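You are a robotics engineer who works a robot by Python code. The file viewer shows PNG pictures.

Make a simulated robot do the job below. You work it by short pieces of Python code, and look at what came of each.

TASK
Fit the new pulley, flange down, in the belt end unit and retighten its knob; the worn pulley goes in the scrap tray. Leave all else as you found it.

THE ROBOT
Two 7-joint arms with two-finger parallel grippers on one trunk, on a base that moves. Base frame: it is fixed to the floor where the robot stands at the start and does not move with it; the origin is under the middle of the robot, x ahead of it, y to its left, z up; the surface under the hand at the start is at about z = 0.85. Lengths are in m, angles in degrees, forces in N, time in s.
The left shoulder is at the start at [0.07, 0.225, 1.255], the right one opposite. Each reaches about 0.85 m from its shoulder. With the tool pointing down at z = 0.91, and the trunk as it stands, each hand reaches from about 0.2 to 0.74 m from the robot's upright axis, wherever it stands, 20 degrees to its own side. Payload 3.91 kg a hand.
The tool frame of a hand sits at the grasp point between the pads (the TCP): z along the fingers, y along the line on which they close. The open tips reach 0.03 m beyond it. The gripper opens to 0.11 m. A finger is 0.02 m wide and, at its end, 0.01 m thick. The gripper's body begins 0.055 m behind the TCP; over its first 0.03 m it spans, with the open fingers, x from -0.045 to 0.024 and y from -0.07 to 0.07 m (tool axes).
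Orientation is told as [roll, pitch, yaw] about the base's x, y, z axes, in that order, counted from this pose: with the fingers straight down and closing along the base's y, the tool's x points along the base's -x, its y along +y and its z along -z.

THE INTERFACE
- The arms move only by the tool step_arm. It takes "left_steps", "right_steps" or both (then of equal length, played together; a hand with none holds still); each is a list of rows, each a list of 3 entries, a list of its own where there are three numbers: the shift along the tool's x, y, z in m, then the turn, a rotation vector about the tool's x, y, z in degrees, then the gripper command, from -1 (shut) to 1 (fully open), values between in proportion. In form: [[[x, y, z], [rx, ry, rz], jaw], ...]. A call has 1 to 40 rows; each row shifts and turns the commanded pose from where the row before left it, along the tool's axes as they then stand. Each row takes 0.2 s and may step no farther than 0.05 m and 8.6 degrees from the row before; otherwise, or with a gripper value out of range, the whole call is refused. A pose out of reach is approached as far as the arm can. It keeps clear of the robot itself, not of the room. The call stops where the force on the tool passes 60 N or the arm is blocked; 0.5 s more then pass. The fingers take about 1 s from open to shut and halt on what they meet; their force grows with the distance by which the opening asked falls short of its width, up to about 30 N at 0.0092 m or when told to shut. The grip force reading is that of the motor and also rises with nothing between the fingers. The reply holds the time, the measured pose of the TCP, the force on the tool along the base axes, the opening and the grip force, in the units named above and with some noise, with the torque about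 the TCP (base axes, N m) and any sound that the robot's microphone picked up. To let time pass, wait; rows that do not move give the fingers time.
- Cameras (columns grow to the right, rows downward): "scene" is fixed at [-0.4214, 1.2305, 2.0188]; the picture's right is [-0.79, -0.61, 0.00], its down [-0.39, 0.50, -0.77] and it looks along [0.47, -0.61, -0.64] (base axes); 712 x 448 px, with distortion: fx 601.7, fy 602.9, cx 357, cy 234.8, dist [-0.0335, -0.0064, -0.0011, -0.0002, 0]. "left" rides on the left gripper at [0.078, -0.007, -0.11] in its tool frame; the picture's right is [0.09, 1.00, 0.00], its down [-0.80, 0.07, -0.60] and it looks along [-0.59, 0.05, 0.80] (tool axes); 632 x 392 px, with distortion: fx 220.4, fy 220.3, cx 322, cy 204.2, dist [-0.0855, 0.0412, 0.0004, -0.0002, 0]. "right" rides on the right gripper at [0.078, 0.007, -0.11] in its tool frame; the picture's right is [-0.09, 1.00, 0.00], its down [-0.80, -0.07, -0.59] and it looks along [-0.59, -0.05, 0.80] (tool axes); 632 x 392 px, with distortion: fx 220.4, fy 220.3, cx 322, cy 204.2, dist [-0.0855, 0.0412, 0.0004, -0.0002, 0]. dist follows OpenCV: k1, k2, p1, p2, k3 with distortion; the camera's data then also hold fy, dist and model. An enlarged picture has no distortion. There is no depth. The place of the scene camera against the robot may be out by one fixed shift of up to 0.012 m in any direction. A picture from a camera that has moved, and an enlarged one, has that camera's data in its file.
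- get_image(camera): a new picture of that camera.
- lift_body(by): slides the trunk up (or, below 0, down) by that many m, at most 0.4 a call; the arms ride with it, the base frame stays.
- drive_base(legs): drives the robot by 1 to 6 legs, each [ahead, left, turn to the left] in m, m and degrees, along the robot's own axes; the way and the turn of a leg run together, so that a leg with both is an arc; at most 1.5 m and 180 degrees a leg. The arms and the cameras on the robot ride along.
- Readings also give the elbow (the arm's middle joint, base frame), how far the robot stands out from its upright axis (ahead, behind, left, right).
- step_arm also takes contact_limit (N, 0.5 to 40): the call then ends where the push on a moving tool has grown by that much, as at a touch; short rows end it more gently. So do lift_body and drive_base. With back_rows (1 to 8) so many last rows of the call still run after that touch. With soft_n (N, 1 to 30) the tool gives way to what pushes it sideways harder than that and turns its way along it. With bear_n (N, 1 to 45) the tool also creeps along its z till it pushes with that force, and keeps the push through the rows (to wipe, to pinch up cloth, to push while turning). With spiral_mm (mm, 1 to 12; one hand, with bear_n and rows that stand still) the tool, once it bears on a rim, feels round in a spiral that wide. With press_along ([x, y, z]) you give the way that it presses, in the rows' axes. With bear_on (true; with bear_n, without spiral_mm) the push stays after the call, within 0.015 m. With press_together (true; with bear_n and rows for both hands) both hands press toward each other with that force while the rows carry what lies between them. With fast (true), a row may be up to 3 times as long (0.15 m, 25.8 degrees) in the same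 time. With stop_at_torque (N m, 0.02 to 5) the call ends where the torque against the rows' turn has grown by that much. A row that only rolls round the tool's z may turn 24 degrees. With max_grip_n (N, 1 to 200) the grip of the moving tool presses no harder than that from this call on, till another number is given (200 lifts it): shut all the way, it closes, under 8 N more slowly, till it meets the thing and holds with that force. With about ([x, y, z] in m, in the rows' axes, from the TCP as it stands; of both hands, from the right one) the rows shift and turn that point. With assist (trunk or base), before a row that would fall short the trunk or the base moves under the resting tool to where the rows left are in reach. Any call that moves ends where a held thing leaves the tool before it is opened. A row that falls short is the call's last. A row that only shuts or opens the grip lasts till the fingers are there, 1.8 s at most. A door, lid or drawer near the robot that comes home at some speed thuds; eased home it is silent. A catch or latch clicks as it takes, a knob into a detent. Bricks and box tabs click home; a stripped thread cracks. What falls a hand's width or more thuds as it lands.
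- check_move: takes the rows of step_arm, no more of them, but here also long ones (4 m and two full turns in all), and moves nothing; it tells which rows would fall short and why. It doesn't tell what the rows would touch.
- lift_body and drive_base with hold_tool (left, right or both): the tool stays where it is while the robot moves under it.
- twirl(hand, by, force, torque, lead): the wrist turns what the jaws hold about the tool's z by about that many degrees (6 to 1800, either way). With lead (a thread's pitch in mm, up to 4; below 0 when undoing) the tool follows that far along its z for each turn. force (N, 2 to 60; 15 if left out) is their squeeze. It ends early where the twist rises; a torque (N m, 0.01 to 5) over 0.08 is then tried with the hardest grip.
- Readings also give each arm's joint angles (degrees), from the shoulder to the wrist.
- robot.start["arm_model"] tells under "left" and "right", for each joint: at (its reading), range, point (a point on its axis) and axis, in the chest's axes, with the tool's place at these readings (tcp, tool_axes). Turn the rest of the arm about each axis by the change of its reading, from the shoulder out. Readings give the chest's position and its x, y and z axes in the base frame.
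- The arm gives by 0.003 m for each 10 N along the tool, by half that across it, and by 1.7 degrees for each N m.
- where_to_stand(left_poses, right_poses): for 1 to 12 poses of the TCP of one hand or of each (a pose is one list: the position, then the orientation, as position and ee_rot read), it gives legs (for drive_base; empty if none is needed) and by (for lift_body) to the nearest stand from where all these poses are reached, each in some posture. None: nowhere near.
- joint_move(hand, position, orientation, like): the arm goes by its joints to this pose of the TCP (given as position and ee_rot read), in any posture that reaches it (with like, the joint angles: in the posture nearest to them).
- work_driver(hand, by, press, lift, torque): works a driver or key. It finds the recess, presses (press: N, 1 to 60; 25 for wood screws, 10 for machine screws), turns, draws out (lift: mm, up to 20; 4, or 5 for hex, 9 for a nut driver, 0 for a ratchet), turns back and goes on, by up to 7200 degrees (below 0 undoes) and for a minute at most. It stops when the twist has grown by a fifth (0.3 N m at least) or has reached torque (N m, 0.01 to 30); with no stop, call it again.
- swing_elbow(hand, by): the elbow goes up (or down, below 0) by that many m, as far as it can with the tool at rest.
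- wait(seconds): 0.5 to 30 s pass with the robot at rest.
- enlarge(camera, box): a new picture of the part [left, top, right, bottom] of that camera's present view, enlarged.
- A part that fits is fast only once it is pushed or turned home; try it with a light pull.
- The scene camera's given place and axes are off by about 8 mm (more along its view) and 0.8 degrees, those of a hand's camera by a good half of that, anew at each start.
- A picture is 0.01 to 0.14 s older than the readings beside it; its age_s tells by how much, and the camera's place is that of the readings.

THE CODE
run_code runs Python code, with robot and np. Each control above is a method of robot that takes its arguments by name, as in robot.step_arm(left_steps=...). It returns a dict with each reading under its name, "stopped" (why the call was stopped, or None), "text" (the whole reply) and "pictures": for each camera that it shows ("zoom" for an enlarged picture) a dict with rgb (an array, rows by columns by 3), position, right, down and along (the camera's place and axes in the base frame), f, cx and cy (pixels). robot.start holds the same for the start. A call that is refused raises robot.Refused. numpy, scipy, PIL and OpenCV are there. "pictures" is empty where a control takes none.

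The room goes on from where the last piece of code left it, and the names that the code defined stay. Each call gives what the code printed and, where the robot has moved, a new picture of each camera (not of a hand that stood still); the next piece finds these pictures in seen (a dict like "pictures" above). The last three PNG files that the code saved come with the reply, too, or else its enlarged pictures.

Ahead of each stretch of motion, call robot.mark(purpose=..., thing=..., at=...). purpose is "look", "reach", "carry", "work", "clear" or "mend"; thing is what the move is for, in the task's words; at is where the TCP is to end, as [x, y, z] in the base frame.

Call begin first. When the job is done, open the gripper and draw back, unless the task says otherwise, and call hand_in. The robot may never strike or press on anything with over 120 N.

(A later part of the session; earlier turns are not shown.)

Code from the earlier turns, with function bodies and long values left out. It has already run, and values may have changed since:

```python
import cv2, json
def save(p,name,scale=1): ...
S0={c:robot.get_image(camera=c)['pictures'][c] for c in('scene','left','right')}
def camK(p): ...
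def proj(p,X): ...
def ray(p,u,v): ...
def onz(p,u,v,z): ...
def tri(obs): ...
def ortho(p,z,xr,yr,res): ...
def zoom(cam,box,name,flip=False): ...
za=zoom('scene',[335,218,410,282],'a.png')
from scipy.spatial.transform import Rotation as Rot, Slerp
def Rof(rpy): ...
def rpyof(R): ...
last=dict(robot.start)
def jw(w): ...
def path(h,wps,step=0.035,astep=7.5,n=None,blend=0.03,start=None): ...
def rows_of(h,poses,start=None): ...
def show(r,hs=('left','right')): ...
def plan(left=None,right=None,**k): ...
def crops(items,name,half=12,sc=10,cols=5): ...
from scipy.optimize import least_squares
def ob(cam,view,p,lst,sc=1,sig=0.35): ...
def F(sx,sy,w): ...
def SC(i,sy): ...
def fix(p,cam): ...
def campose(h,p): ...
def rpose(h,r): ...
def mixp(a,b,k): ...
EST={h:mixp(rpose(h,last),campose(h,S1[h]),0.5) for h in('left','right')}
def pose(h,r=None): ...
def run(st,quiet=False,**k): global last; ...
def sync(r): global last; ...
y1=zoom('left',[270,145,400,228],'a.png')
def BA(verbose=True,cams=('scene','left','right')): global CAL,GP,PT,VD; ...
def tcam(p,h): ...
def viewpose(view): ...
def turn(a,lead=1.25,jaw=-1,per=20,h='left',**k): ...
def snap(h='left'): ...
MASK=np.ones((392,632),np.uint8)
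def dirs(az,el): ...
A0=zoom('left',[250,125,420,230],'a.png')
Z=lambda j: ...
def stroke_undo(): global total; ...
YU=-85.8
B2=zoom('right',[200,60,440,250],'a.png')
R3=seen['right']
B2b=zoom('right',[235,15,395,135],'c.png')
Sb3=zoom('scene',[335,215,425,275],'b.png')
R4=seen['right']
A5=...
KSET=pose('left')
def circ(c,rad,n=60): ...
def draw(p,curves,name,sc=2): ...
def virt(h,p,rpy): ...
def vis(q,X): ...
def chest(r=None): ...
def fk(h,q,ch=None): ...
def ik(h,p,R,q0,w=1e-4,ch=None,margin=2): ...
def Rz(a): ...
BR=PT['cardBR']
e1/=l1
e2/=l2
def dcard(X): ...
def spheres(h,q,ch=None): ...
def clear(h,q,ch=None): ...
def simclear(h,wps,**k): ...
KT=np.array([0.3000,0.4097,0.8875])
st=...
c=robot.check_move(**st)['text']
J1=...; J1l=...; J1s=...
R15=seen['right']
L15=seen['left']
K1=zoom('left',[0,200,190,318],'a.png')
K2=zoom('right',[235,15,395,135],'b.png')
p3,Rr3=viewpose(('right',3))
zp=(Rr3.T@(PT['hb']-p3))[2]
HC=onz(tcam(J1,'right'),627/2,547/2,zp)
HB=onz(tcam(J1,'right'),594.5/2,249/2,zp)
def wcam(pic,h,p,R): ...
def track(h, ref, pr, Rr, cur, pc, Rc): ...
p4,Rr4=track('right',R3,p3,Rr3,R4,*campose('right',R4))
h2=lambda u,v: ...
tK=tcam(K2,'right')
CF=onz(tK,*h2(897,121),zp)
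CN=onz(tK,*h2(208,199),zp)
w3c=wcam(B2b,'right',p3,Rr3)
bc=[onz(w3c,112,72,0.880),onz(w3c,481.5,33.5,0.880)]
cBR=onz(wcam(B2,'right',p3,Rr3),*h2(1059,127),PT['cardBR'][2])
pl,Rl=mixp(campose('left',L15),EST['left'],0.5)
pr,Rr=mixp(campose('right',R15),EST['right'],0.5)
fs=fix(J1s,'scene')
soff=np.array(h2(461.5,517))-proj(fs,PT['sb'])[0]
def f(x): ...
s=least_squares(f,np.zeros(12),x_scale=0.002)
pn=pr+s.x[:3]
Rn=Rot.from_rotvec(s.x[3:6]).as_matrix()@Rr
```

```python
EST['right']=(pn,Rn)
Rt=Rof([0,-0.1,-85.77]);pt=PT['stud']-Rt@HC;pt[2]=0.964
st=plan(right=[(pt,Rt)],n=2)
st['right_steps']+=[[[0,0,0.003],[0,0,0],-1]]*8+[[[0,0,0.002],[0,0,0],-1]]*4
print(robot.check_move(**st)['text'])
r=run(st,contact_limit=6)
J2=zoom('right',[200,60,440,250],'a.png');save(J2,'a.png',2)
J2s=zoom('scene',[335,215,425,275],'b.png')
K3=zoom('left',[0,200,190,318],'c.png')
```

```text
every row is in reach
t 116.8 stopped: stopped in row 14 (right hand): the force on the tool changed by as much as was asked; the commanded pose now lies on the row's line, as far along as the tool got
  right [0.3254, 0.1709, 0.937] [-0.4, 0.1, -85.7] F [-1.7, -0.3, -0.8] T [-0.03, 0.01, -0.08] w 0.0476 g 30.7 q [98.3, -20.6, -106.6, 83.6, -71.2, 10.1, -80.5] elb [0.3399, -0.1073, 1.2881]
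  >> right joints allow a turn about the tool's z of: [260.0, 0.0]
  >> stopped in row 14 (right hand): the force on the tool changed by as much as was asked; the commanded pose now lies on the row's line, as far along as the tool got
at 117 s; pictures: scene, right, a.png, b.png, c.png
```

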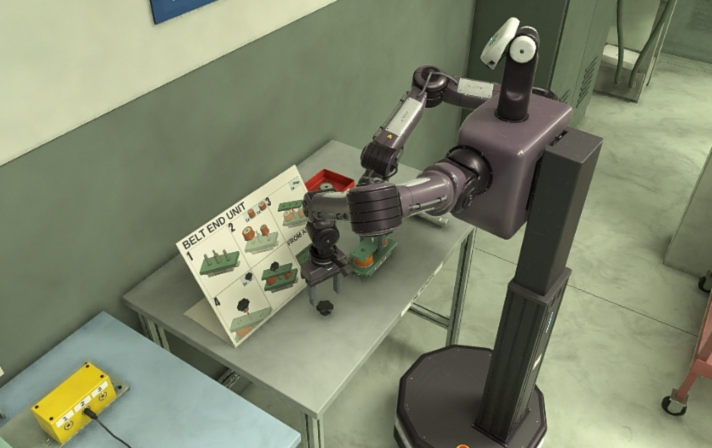

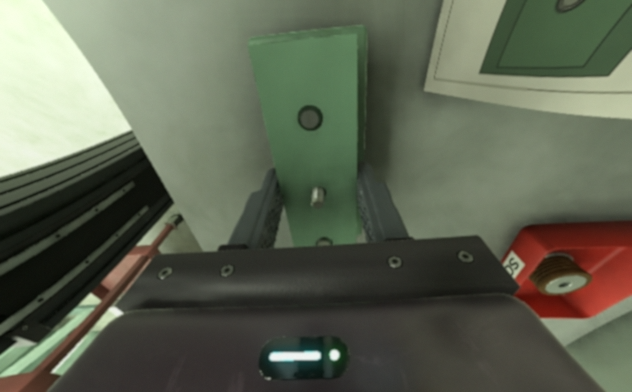

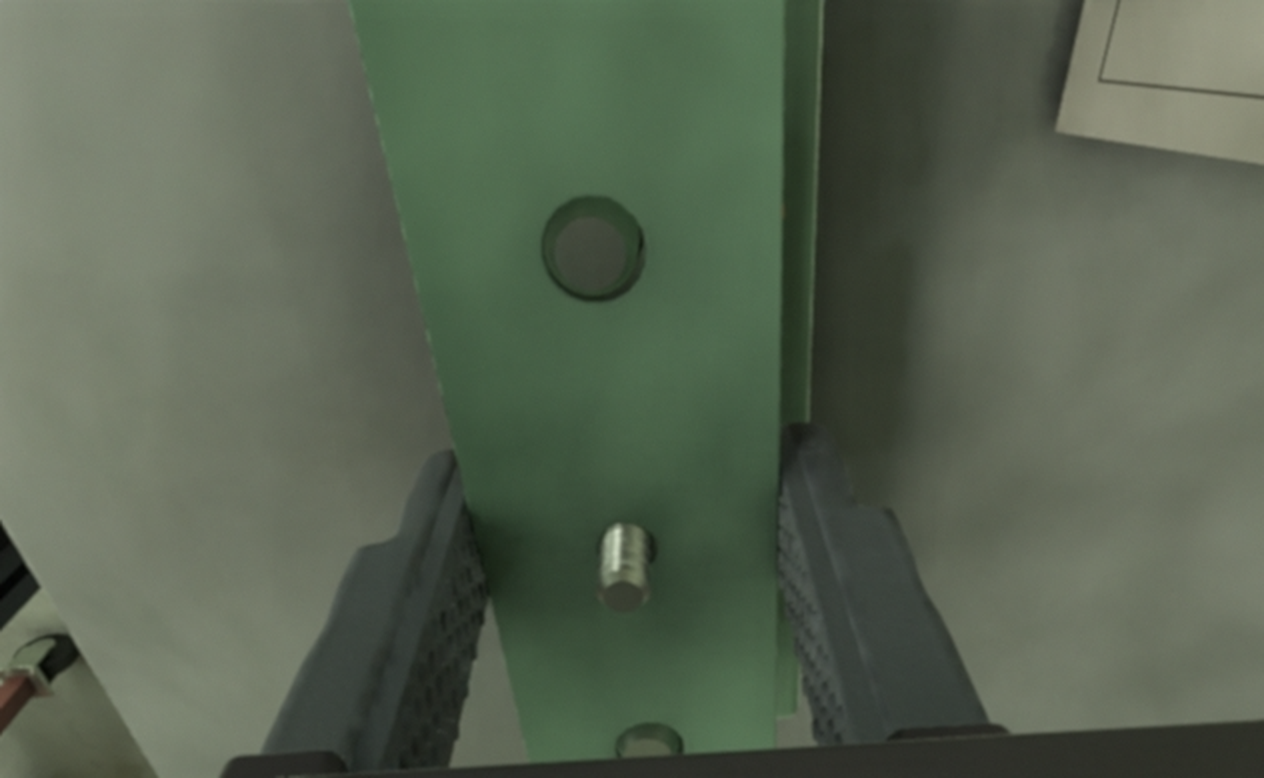

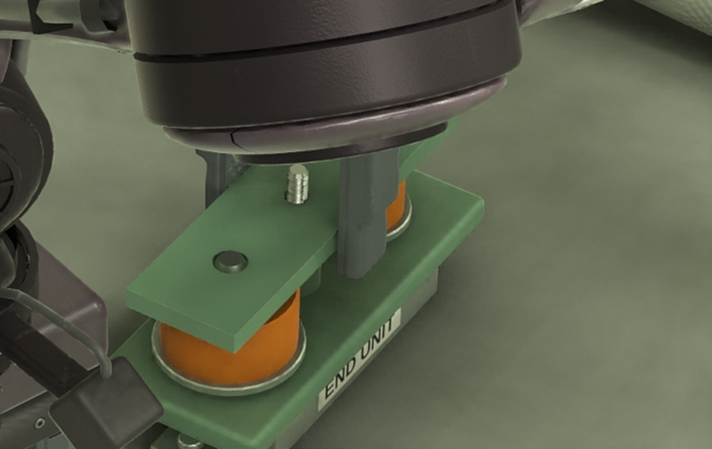

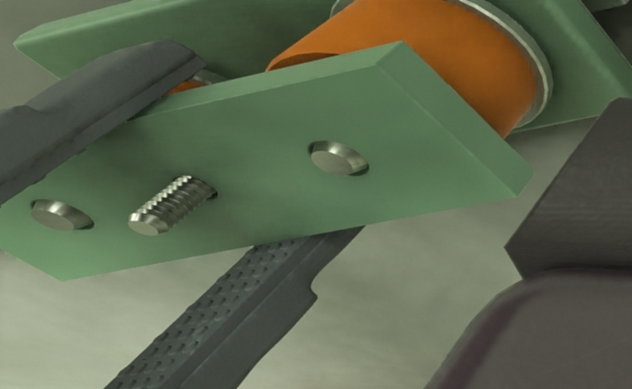

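```python
p,R=pose('left');t=tcam(J1l,'left');zk=p[2]-0.8803
a=onz(t,317,57,zk);b=onz(t,298,219,zk);print(p,(a+b)/2,np.linalg.norm(a-b))
t=tcam(y1,'left');a0=onz(t,*h2(640,205),0.0065);b0=onz(t,*h2(580,697),0.0065);print((a0+b0)/2,np.linalg.norm(a0-b0))
KG=p+R@((a+b)/2);KG[2]=0.8865;print(KG)
robot.mark(purpose='clear',thing='top plate',at=[0.38,-0.16,1.08])
r=run({'right_steps':[Z(jw(0.068))]})
st=plan(right=[([0.326,0.165,1.01],[0,0,YU]),([0.38,-0.16,1.08],[0,0,YU],1.0)],left=[(KG,[0,0,-15.2],jw(0.056))],step=0.04,blend=0.02)
st['left_steps']=plan(left=[(KG,[0,0,-15.2],jw(0.056))],n=len(st['right_steps'])-5)['left_steps']+[Z(jw(0.056))]+[Z(-1)]*4
c=robot.check_move(**st)['text'];print(c,len(st['left_steps']))
if c.startswith('every') and np.linalg.norm(KG-KT)<0.005:
    robot.mark(purpose='reach',thing='knob',at=KG.tolist())
    r=run(st)
    M1=zoom('left',[250,125,420,230],'a.png')
```

```text
[0.2992 0.4078 0.9365] [0.0001 0.002  0.0562] 0.03992451268854506
[ 0.0008 -0.0003  0.0065] 0.040502925224659724
[0.2994 0.4098 0.8865]
t 118.5 stopped: None
  right [0.3238, 0.1707, 0.9365] [-0.5, 0.1, -85.7] F [0.3, -1.1, 0.2] T [0.0, 0.01, 0.0] w 0.0677 g 0.1 q [98.3, -20.8, -106.7, 83.4, -71.2, 10.2, -80.5] elb [0.3385, -0.1038, 1.2884]
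  >> right joints allow a turn about the tool's z of: [260.0, 0.0]
every row is in reach 11
t 121.4 stopped: None
  left [0.2986, 0.4088, 0.8877] [-0.3, 0.2, -15.2] F [-0.7, 0.5, 0.9] T [0.0, -0.02, -0.01] w 0.0435 g 29.9 q [3.2, 104.0, -35.8, 123.4, -55.3, -4.8, 102.6] elb [0.0919, 0.5157, 1.3188]
  right [0.3803, -0.1589, 1.0825] [0.2, 0.0, -85.7] F [1.0, 0.2, 0.5] T [0.0, 0.02, -0.01] w 0.1098 g 0.0 q [133.8, 40.9, -120.2, 126.7, -71.0, 25.6, -103.8] elb [0.2446, -0.4107, 1.4132]
  >> left joints allow a turn about the tool's z of: [290.0, -70.0]
  >> right joints allow a turn about the tool's z of: [270.0, -70.0]
at 121 s; pictures: scene, right, left, a.png
```

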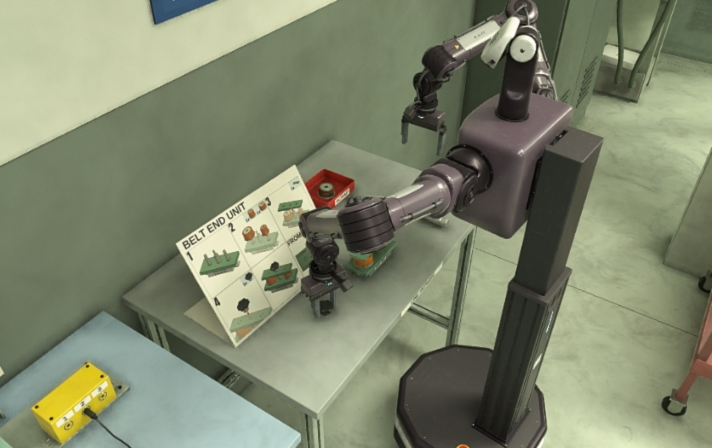

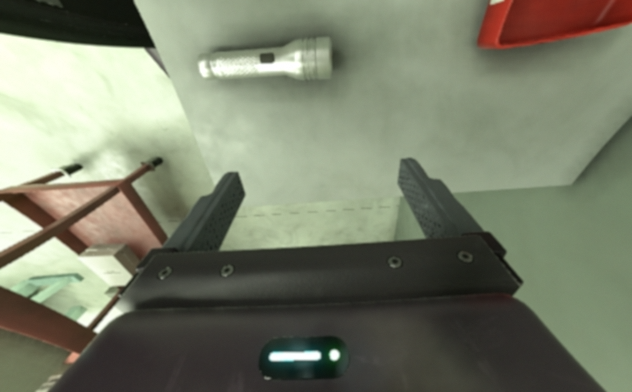

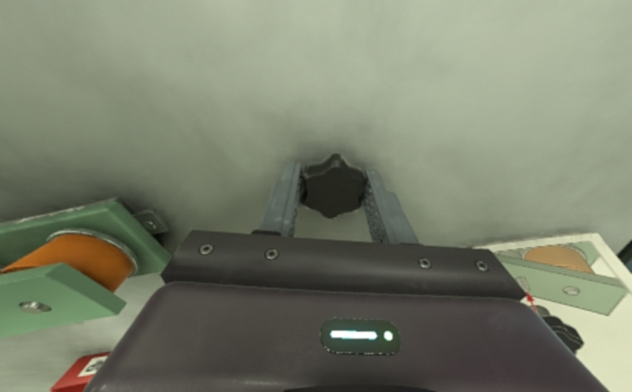

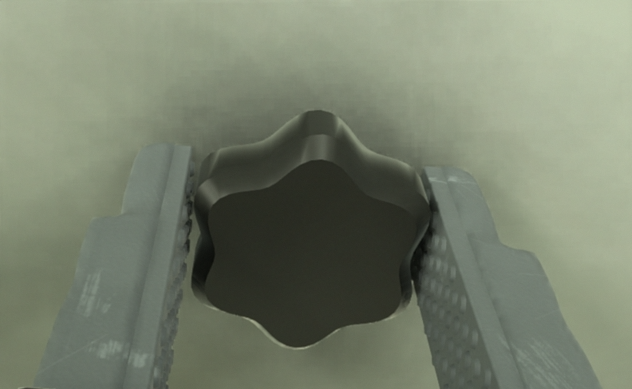

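```python
EST['left']=mixp(EST['left'],campose('left',seen['left']),0.3)
for nm,pic,(ta,tb) in(('A0',A0,((320,172),(296,358))),('A5',A5,((321,162),(298,349))),('M1',M1,((321,160),(298,347)))):
    t=tcam(pic,'left')
    for zk in(0.006,0.0075):
        a=onz(t,*ta,zk);b=onz(t,*tb,zk);print(nm,(a+b)/2,np.linalg.norm(a-b))
ST=PT['stud'].copy()
st=plan(left=[([0.302,0.39,0.985],[0,0,-15]),([ST[0]+0.001,ST[1]+0.03,0.995],[0,0,-14]),([ST[0]+0.001,ST[1],0.988],[0,0,-14])],step=0.03)
c=robot.check_move(**st)['text'];print(c,len(st['left_steps']))
if c.startswith('every'):
    robot.mark(purpose='carry',thing='knob onto its stud',at=[float(ST[0]),float(ST[1]),0.969])
    r=run(st)
    M2=zoom('left',[250,125,420,230],'a.png');save(M2,'a.png',2)
    M2w=zoom('left',[210,80,450,229],'b.png')
    M2s=zoom('scene',[345,205,410,255],'c.png');save(M2s,'c.png',2)
```

```text
A0 [-0.0013  0.0002  0.006 ] 0.03976415295820414
A0 [-0.0023  0.0004  0.0075] 0.04027512470932588
A5 [0.0007 0.0003 0.006 ] 0.03929663008025824
A5 [-0.0003  0.0004  0.0075] 0.03980159413434981
M1 [0.0011 0.0002 0.006 ] 0.039158622807880565
M1 [0.0001 0.0004 0.0075] 0.03966181346024246
every row is in reach 11
t 124.7 stopped: None
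  left [0.3251, 0.1713, 0.9865] [0.1, -0.1, -13.9] F [0.0, 1.0, -0.4] T [0.02, 0.03, 0.01] w 0.0435 g 29.9 q [-49.2, 137.9, 44.5, 139.1, -58.4, 7.8, 164.1] elb [0.2607, 0.4119, 1.397]
  >> left joints allow a turn about the tool's z of: [330.0, -10.0]
at 125 s; pictures: scene, left, a.png, b.png, c.png
```

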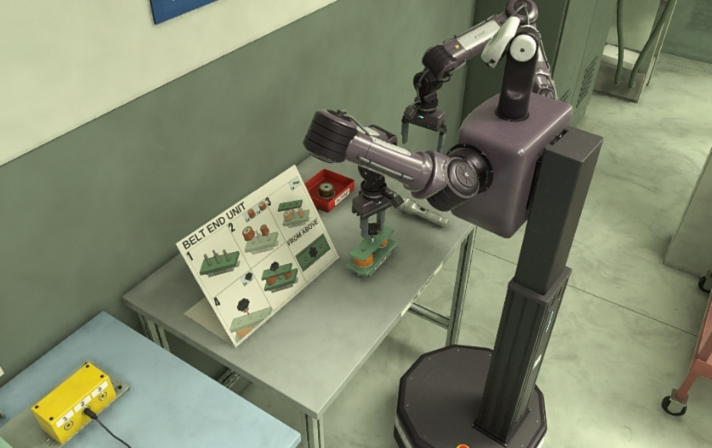

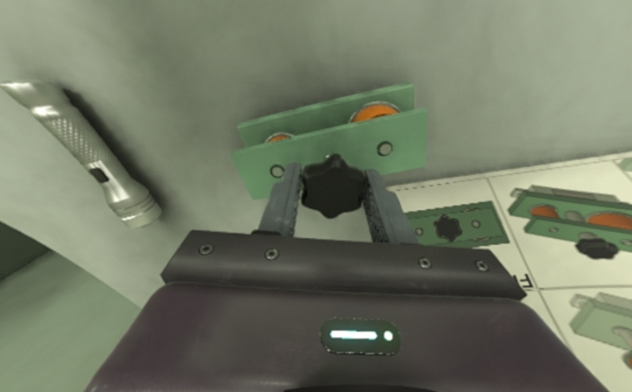

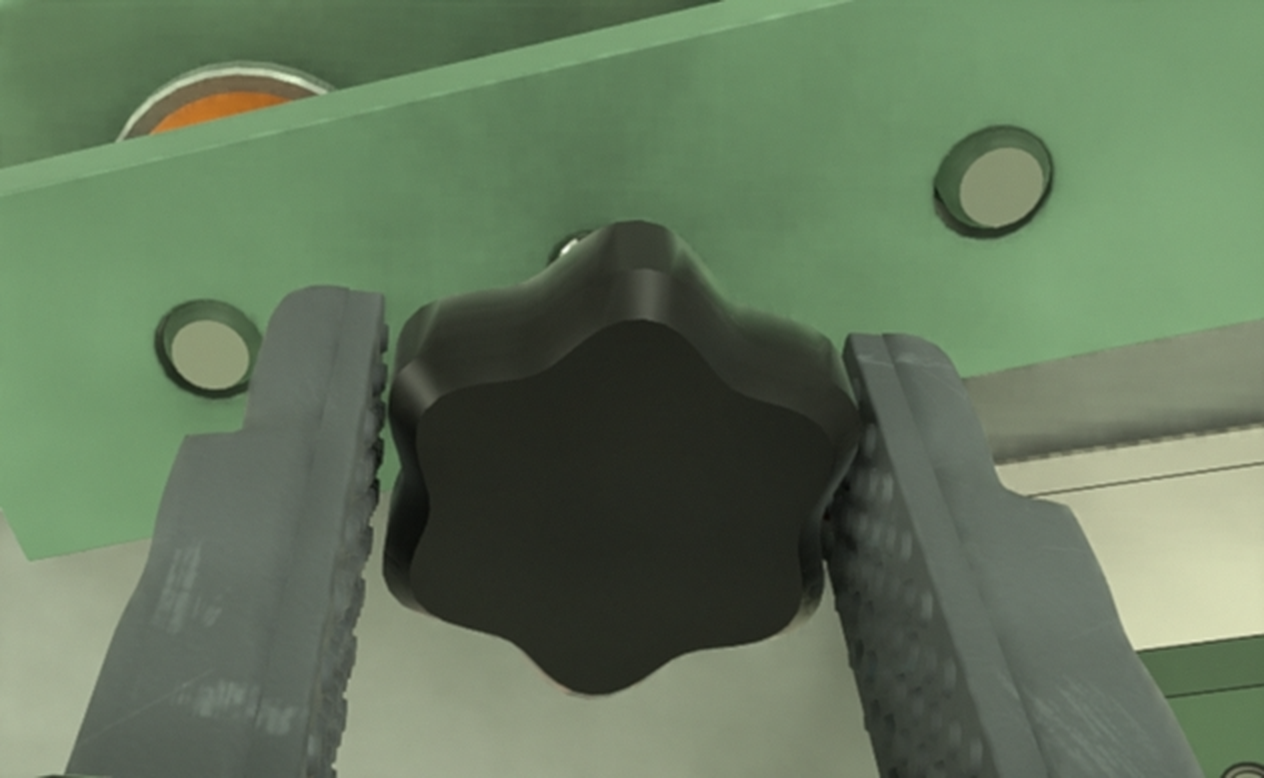

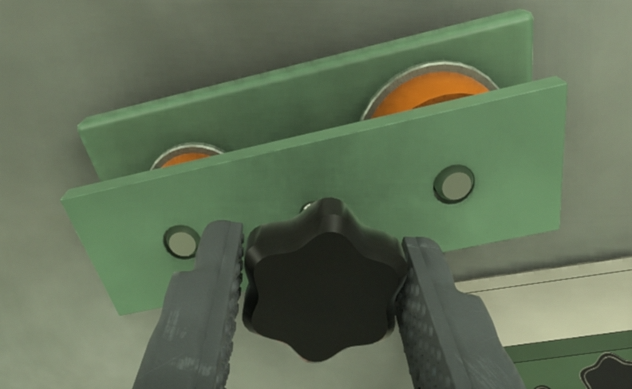

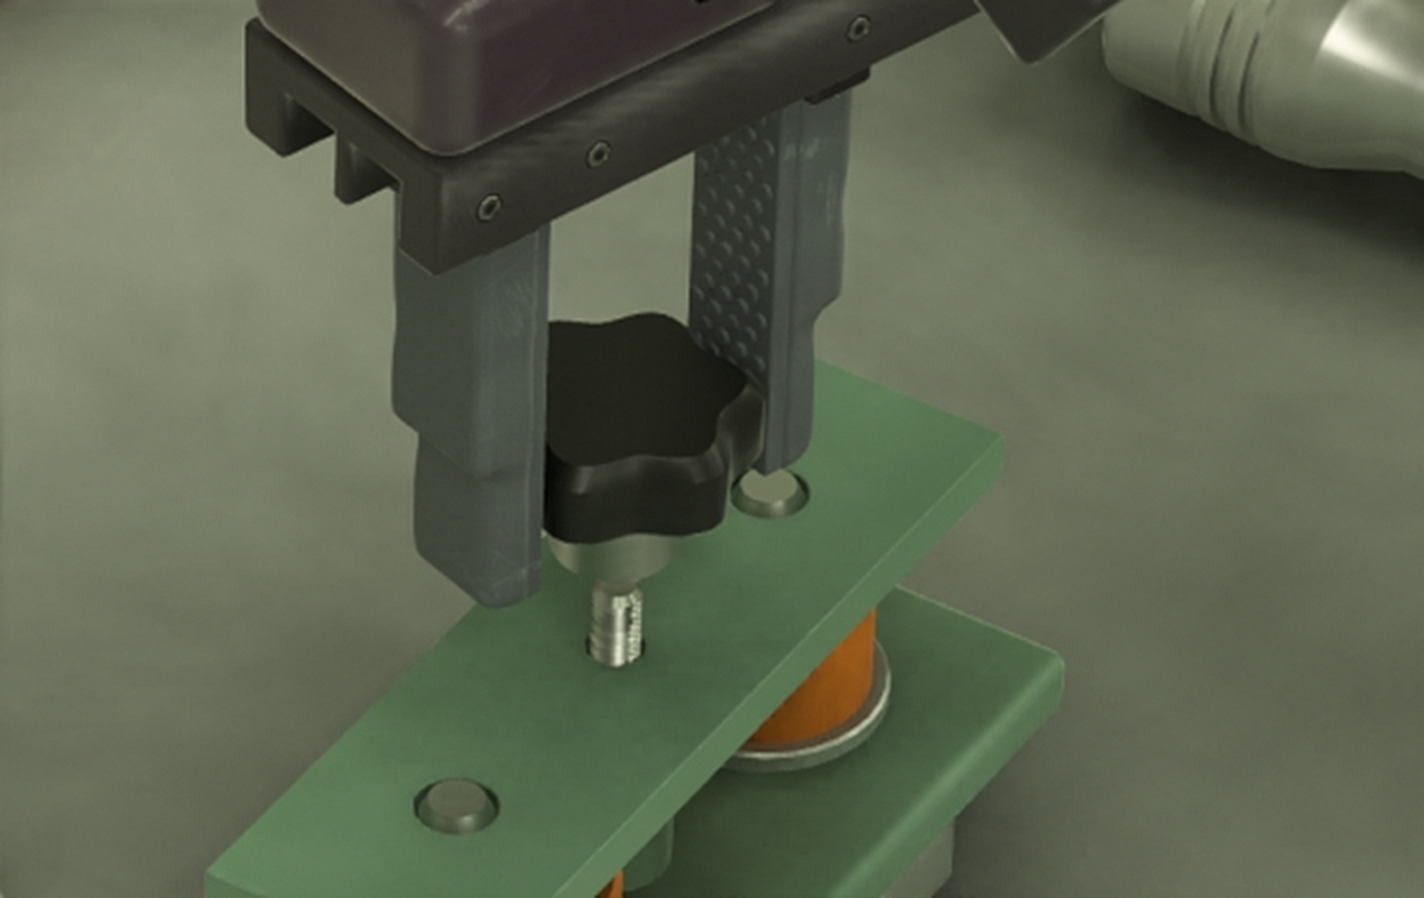

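```python
ob('left',16,M2,[('sb',1001,186),('ss',210,354)],2,0.2)
BA(False)
pa,Ra=viewpose(('left',3));ref=Ra.T@(PT['stud']-pa);print('ref',pa,rpyof(Ra),ref)
p,R=viewpose(('left',16));now=R.T@(PT['stud']-p);print('now',p,rpyof(R),now,EST['left'][0],rpyof(EST['left'][1]))
want=np.array([(ref[0]+0.0004+0.0001)/2,(ref[1]+0.0003)/2,0]);d=now-want;print('shift',d)
if np.hypot(d[0],d[1])<0.004:
    rows=[[[float(d[0]),float(d[1]),0.005],[0,0,0],-1]]+[[[0,0,0.002],[0,0,0],-1]]*9
    r=run({'left_steps':rows},contact_limit=4)
    M3=zoom('left',[250,125,420,230],'a.png')
    M3s=zoom('scene',[335,218,425,275],'c.png')
```

```text
ref [0.3244 0.1699 0.9709] [ -0.3183   0.0892 -11.7606] [0.0001 0.0002 0.0317]
now [0.3251 0.1705 0.9862] [ -0.038   -0.1789 -14.0484] [ 0.0007 -0.0006  0.0469] [0.3252 0.1705 0.9874] [  0.04  -0.04 -13.96]
shift [ 0.0005 -0.0009  0.0469]
t 126.9 stopped: stopped in row 9 (left hand): the force on the tool changed by as much as was asked; the commanded pose now lies on the row's line, as far along as the tool got
  left [0.3252, 0.17, 0.9691] [0.1, -0.1, -14.0] F [-0.9, 2.0, -2.2] T [-0.01, 0.02, -0.03] w 0.0435 g 30.0 q [-52.0, 139.2, 43.3, 138.1, -56.8, 4.9, 163.9] elb [0.2707, 0.4061, 1.3919]
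  >> left joints allow a turn about the tool's z of: [330.0, -10.0]
  >> stopped in row 9 (left hand): the force on the tool changed by as much as was asked; the commanded pose now lies on the row's line, as far along as the tool got
at 127 s; pictures: scene, left, a.png, c.png
```

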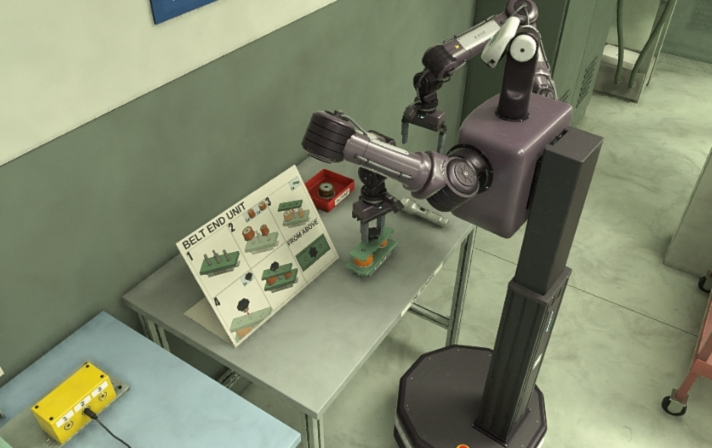

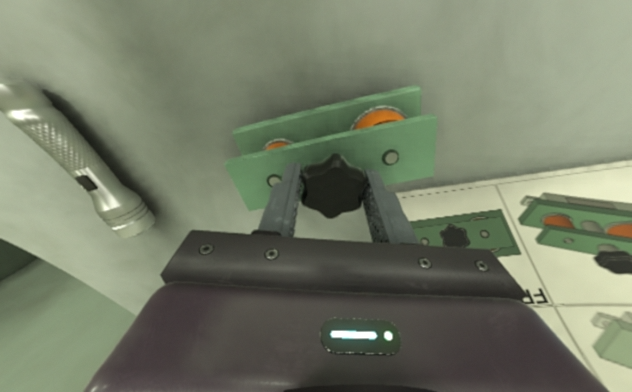

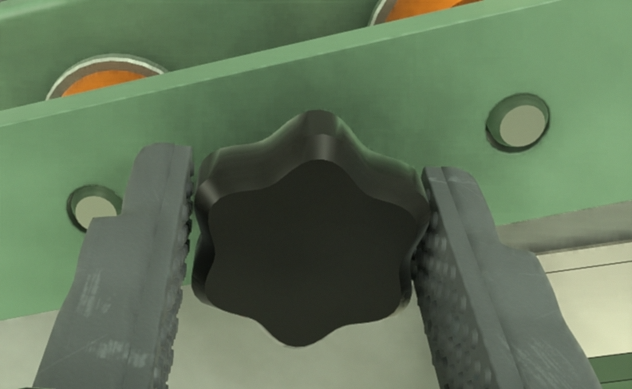

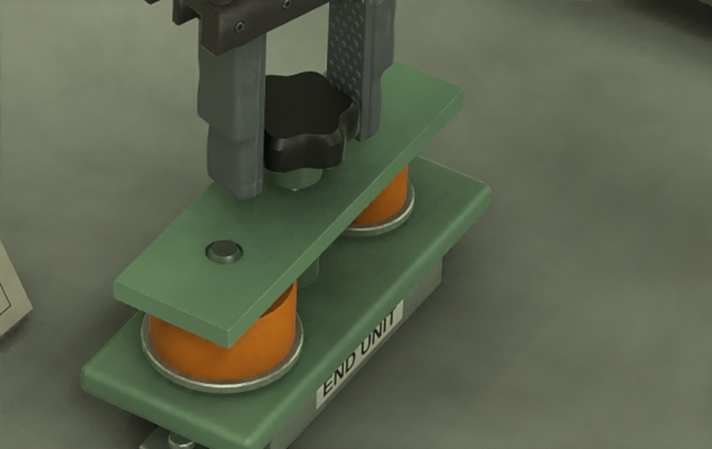

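```python
robot.mark(purpose='work',thing='knob: screw it down and tighten it',at=[float(ST[0]),float(ST[1]),0.963])
rows=[[[0,0,0.00125*20/360+(0.0013 if i==0 else 0)],[0,0,20],-1] for i in range(15)]
r=run({'left_steps':rows},stop_at_torque=0.3)
M4=zoom('left',[250,125,420,230],'a.png');M4s=zoom('scene',[335,218,425,275],'c.png')
```

```text
t 130.4 stopped: None
  left [0.3248, 0.1714, 0.9685] [0.0, 0.0, 45.6] F [-2.8, 1.9, 5.0] T [0.01, 0.03, 0.04] w 0.0435 g 30.2 q [-50.6, 140.6, 41.2, 138.0, -54.7, 5.2, -136.3] elb [0.2738, 0.4013, 1.3994]
  >> left joints allow a turn about the tool's z of: [30.0, -310.0]
at 130 s; pictures: scene, left, a.png, c.png
```

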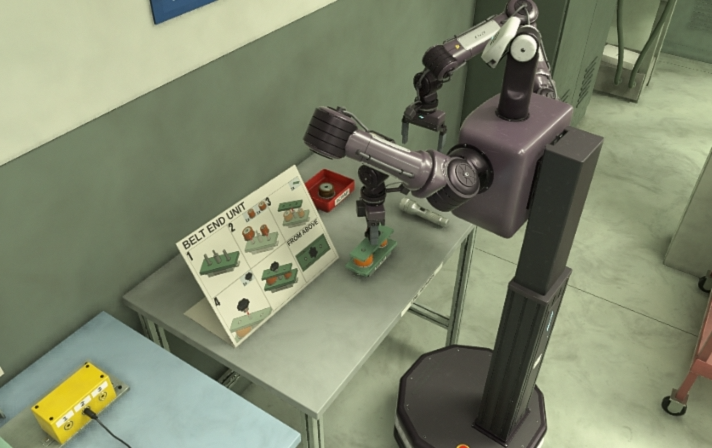

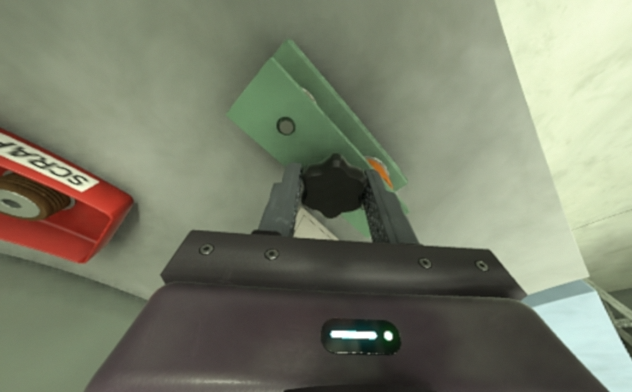

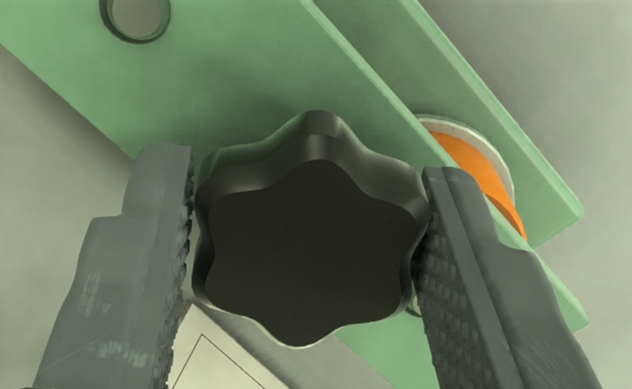

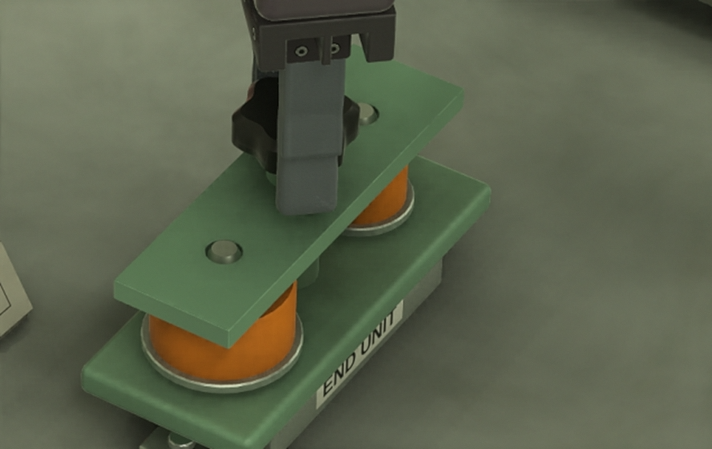

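```python
tot=300
def stroke_in(per=20,tq=0.25,ang=300):
    global tot
    o=jw(0.056);p,R=pose('left');Fw=np.array(last['left_contact_force']);Fw[2]=0
    d=np.clip(R.T@Fw*0.00008,-0.0005,0.0005)
    r=run({'left_steps':[Z(o)]+[[d.tolist() if i==0 else [0,0,0],[0,0,-300/13],o] for i in range(13)]+[Z(-1)]*2})
    if r['stopped'] or np.linalg.norm(r['left_contact_force'])>12 or abs(r['left_grip_width']-0.0436)>0.002: return None
    y0=r['left_ee_rot'][2];n=int(round(ang/per))
    r=run({'left_steps':[[[0,0,0.00125*ang/n/360],[0,0,ang/n],-1]]*n},stop_at_torque=tq)
    tot+=(y0-r['left_ee_rot'][2])%360;print('total',tot);return r
for i in range(3):
    r=stroke_in()
    if r is None or r['stopped'] or abs(r['left_contact_force'][2])>10: break
M5=zoom('left',[250,125,420,230],'a.png');M5s=zoom('scene',[335,218,425,275],'c.png')
```

```text
t 135.9 stopped: None
  left [0.3246, 0.1698, 0.967] [0.2, 0.2, -14.2] F [-1.2, -2.0, 0.0] T [0.02, -0.09, 0.05] w 0.0438 g 30.3 q [-57.8, 135.7, 49.2, 137.3, -62.5, 3.3, 162.3] elb [0.273, 0.4194, 1.3643]
  >> left joints allow a turn about the tool's z of: [330.0, -10.0]
t 139.3 stopped: None
  left [0.3249, 0.1708, 0.9662] [0.2, -0.2, 46.1] F [0.1, 2.0, 3.2] T [0.02, 0.0, 0.01] w 0.0438 g 30.3 q [-51.9, 140.1, 42.1, 137.7, -55.7, 4.6, -136.0] elb [0.2694, 0.4029, 1.393]
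  >> left joints allow a turn about the tool's z of: [30.0, -310.0]
total 599.7
t 144.3 stopped: None
  left [0.3243, 0.1705, 0.9659] [0.2, 0.1, -14.1] F [1.5, -1.2, 2.4] T [-0.02, 0.01, 0.02] w 0.0438 g 30.2 q [-59.8, 134.6, 51.0, 137.4, -64.0, 2.3, 162.1] elb [0.2733, 0.4242, 1.3558]
  >> left joints allow a turn about the tool's z of: [330.0, -10.0]
t 147.9 stopped: None
  left [0.3249, 0.1701, 0.9655] [0.0, 0.0, 45.9] F [-3.0, -0.8, 1.0] T [-0.13, 0.19, 0.01] w 0.0438 g 29.6 q [-50.4, 141.5, 40.2, 137.9, -53.6, 4.9, -135.9] elb [0.2734, 0.3992, 1.3981]
  >> left joints allow a turn about the tool's z of: [30.0, -310.0]
total 899.7
t 152.7 stopped: None
  left [0.3232, 0.171, 0.965] [0.2, 0.2, -13.9] F [-1.7, 0.3, -0.4] T [0.02, 0.0, -0.08] w 0.0436 g 30.3 q [-58.9, 135.6, 49.8, 137.3, -62.9, 2.7, 162.7] elb [0.277, 0.4211, 1.3592]
  >> left joints allow a turn about the tool's z of: [330.0, -10.0]
t 156.1 stopped: None
  left [0.3229, 0.1702, 0.9632] [0.2, 0.0, 46.0] F [-0.7, 1.7, 2.5] T [0.04, -0.03, 0.04] w 0.0436 g 30.2 q [-51.8, 141.0, 41.1, 137.7, -54.5, 4.2, -135.7] elb [0.2774, 0.3981, 1.3927]
  >> left joints allow a turn about the tool's z of: [30.0, -310.0]
total 1199.8000000000002
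at 156 s; pictures: scene, left, a.png, c.png
```

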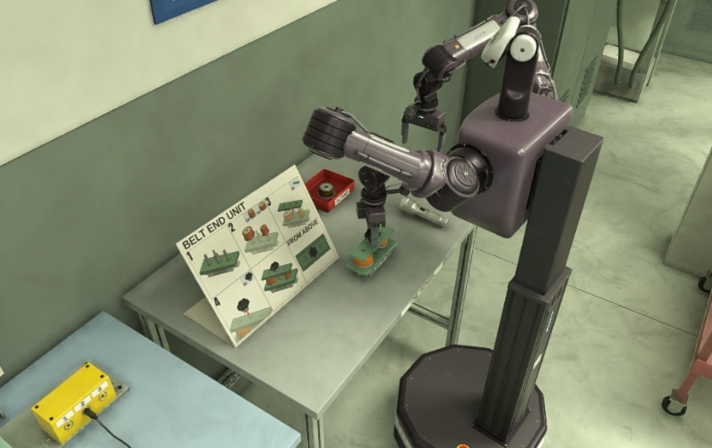

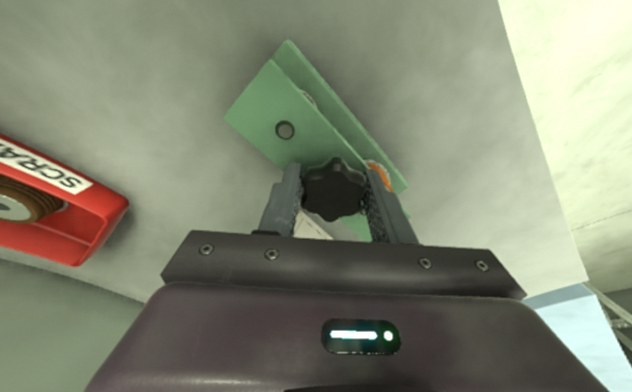

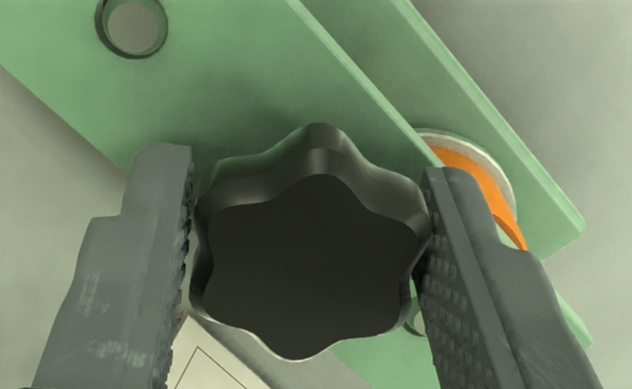

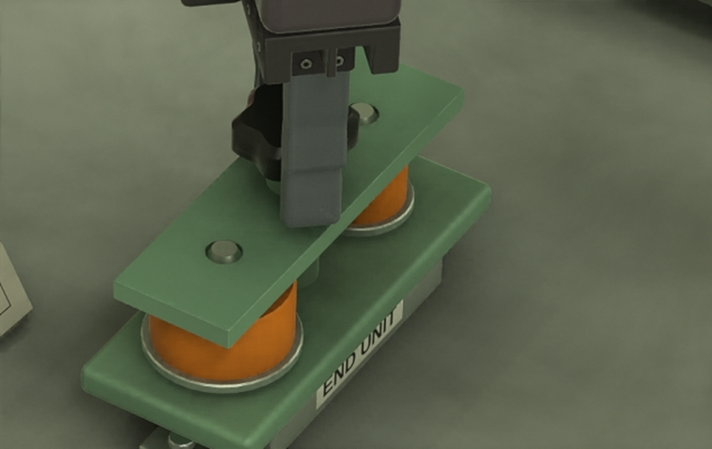

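```python
r=stroke_in(per=10,tq=0.3)
M6=zoom('left',[250,125,420,230],'a.png');M6s=zoom('scene',[335,218,425,275],'c.png')
```

```text
t 161.1 stopped: None
  left [0.3251, 0.1707, 0.9635] [0.1, 0.1, -13.9] F [0.9, -1.2, 1.8] T [-0.01, 0.0, 0.02] w 0.0436 g 30.2 q [-60.6, 134.8, 51.0, 136.9, -63.8, 1.8, 162.1] elb [0.2764, 0.4216, 1.3537]
  >> left joints allow a turn about the tool's z of: [330.0, -10.0]
t 167.1 stopped: stopped in row 27 (left hand): the torque grew by the amount asked; the commanded pose is now the measured one
  left [0.3234, 0.1709, 0.9619] [0.1, 0.0, 85.9] F [-0.9, 1.3, -0.1] T [-0.06, 0.09, -0.34] w 0.0436 g 30.5 q [-52.6, 139.9, 41.8, 137.7, -55.5, 3.7, -96.4] elb [0.2748, 0.404, 1.3893]
  >> left joints allow a turn about the tool's z of: [70.0, -270.0]
  >> stopped in row 27 (left hand): the torque grew by the amount asked; the commanded pose is now the measured one
total 1460.0000000000002
at 167 s; pictures: scene, left, a.png, c.png
```

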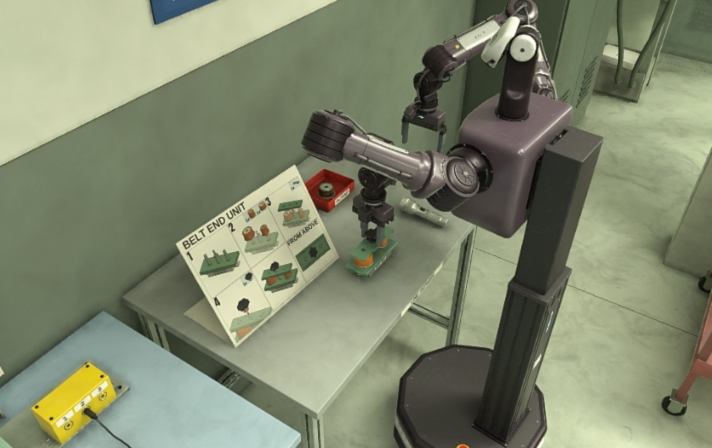

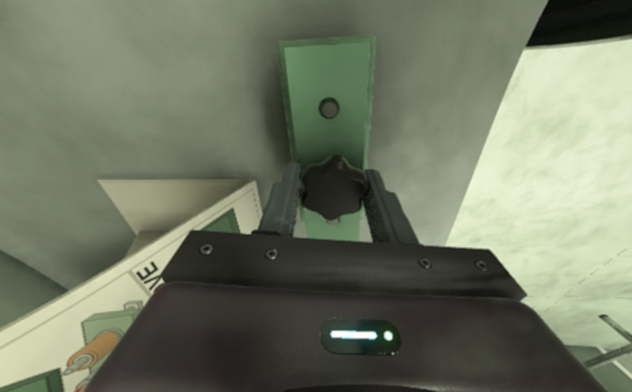

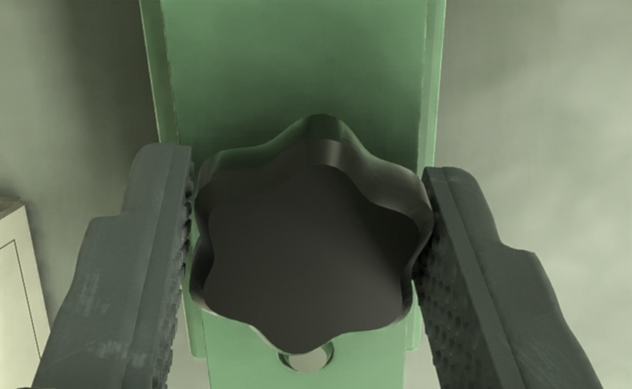

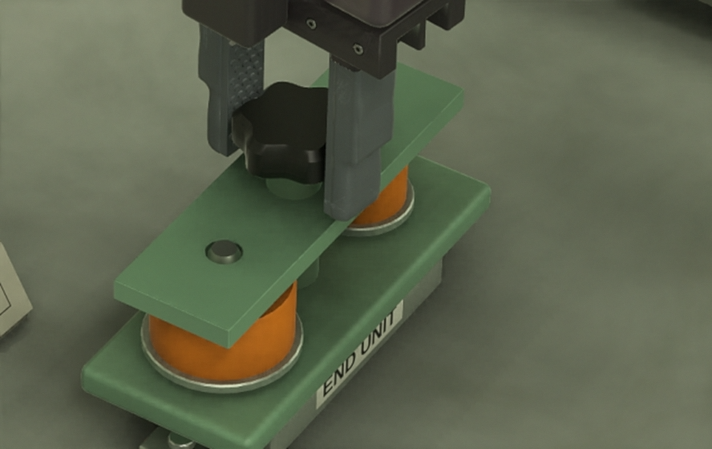

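```python
for i in range(4):
    r=run({'left_steps':[[[0,0,0],[0,0,1.5],-1]]*2})
    if r['left_torque'][2]>0.45 or r['stopped'] or 'heard' in r['text']: break
M7=zoom('left',[250,125,420,230],'a.png');M7s=zoom('scene',[335,218,425,275],'c.png')
```

```text
t 167.9 stopped: None
  left [0.3234, 0.1709, 0.9619] [-0.1, 0.0, 84.8] F [1.4, -0.9, -0.1] T [0.0, -0.01, 0.47] w 0.0436 g 30.1 q [-52.5, 140.0, 41.6, 137.7, -55.3, 3.7, -97.6] elb [0.2748, 0.404, 1.3893]
  >> left joints allow a turn about the tool's z of: [70.0, -270.0]
at 168 s; pictures: scene, a.png, c.png
```

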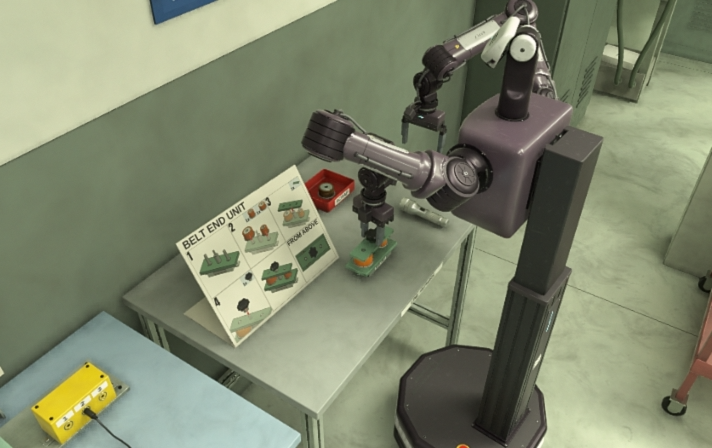

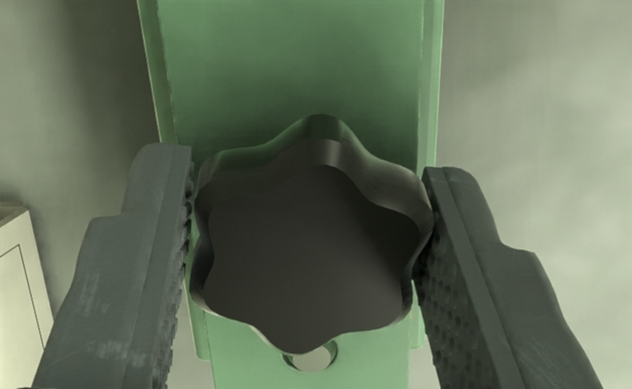

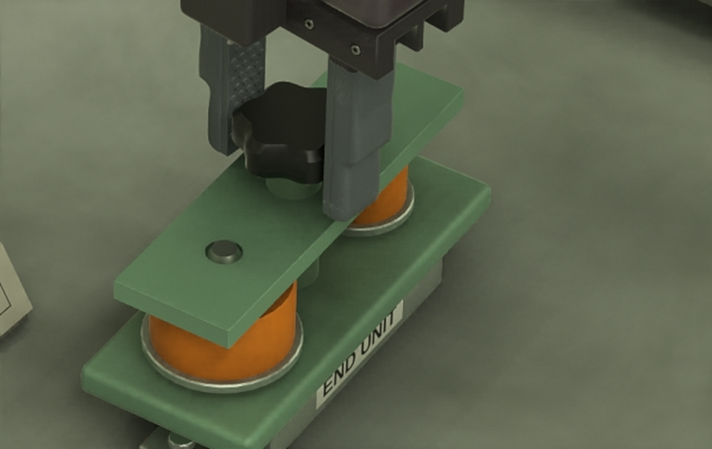

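```python
for i in range(3):
    r=run({'left_steps':[[[0,0,0],[0,0,2],-1]]*3})
    if r['left_torque'][2]>0.6 or r['stopped'] or 'heard' in r['text']: break
M8=zoom('left',[250,125,420,230],'a.png');M8s=zoom('scene',[335,218,425,275],'c.png')
```

```text
t 169.0 stopped: None
  left [0.3235, 0.1709, 0.9619] [0.0, -0.1, 78.7] F [-1.2, 0.6, 0.5] T [-0.08, 0.06, 0.53] w 0.0436 g 30.0 q [-52.0, 140.6, 41.1, 137.7, -54.6, 3.9, -103.5] elb [0.2757, 0.4023, 1.3912]
  >> left joints allow a turn about the tool's z of: [70.0, -280.0]
t 169.9 stopped: None
  left [0.3236, 0.1711, 0.9619] [0.0, -0.1, 73.3] F [2.5, 0.4, 0.0] T [0.03, -0.1, 0.8] w 0.044 g 30.2 q [-51.5, 140.9, 40.6, 137.9, -54.2, 3.9, -108.6] elb [0.2768, 0.401, 1.3919]
  >> left joints allow a turn about the tool's z of: [60.0, -280.0]
at 170 s; pictures: scene, left, a.png, c.png
```

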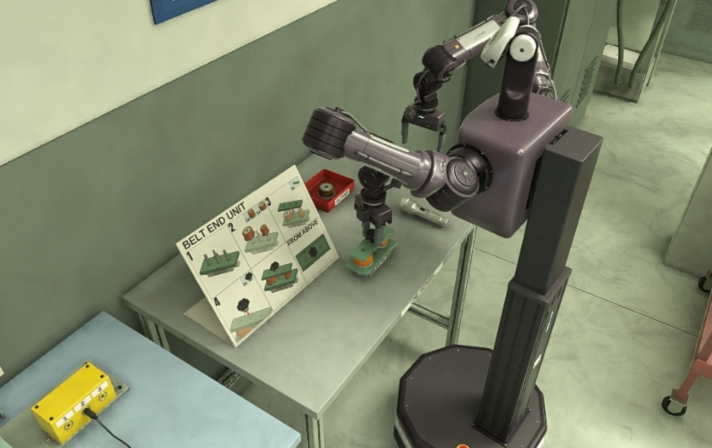

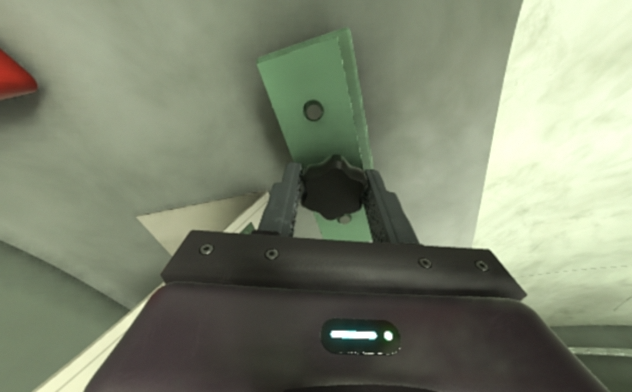

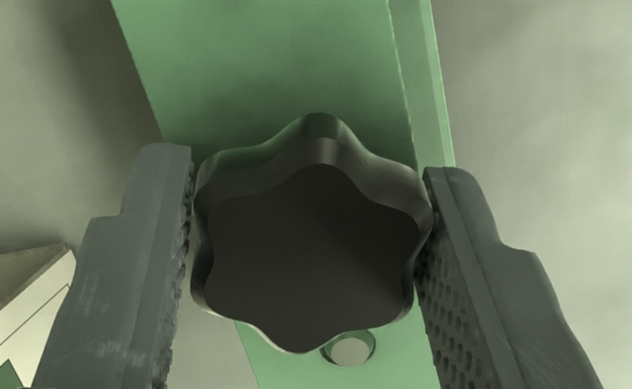

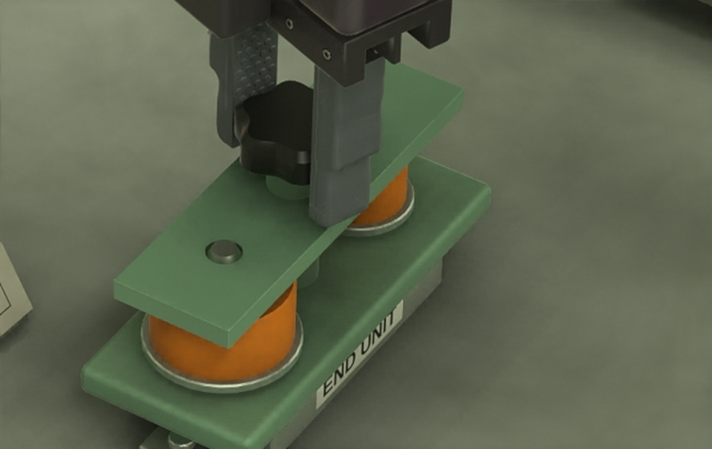

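```python
robot.mark(purpose='clear',thing='knob',at=[0.36,0.22,1.12])
r=run({'left_steps':[Z(jw(0.07))]})
st=plan(left=[([0.325,0.172,1.02],[0,0,72]),([0.36,0.22,1.12],[0,0,72],1.0)])
c=robot.check_move(**st)['text'];print(c)
if c.startswith('every'): r=run(st)
N1=zoom('scene',[335,218,410,282],'a.png');save(np.hstack([za['rgb'][:,120:560],N1['rgb'][:,120:560]]),'a.png',1.5)
zoom('scene',[290,150,460,257],'b.png')
save(np.hstack([S0['scene']['rgb'][130:380,150:480],snap('scene')['rgb'][130:380,150:480]]),'c.png',2)
```

```text
t 171.2 stopped: None
  left [0.3224, 0.1707, 0.9624] [0.1, 0.0, 71.8] F [-0.1, 0.3, -0.2] T [0.01, -0.01, 0.01] w 0.0696 g 0.2 q [-51.4, 141.0, 40.5, 138.0, -54.0, 4.0, -110.0] elb [0.2717, 0.3988, 1.3967]
  >> left joints allow a turn about the tool's z of: [60.0, -280.0]
every row is in reach
t 172.7 stopped: None
  left [0.3599, 0.2194, 1.1201] [0.2, 0.0, 71.9] F [0.5, 0.4, -0.5] T [-0.01, -0.04, -0.02] w 0.1099 g 0.1 q [-24.5, 129.4, 44.3, 132.8, -72.5, 33.7, -126.0] elb [0.1725, 0.4467, 1.4305]
  >> left joints allow a turn about the tool's z of: [50.0, -300.0]
at 173 s; pictures: scene, left, a.png, b.png, c.png
```

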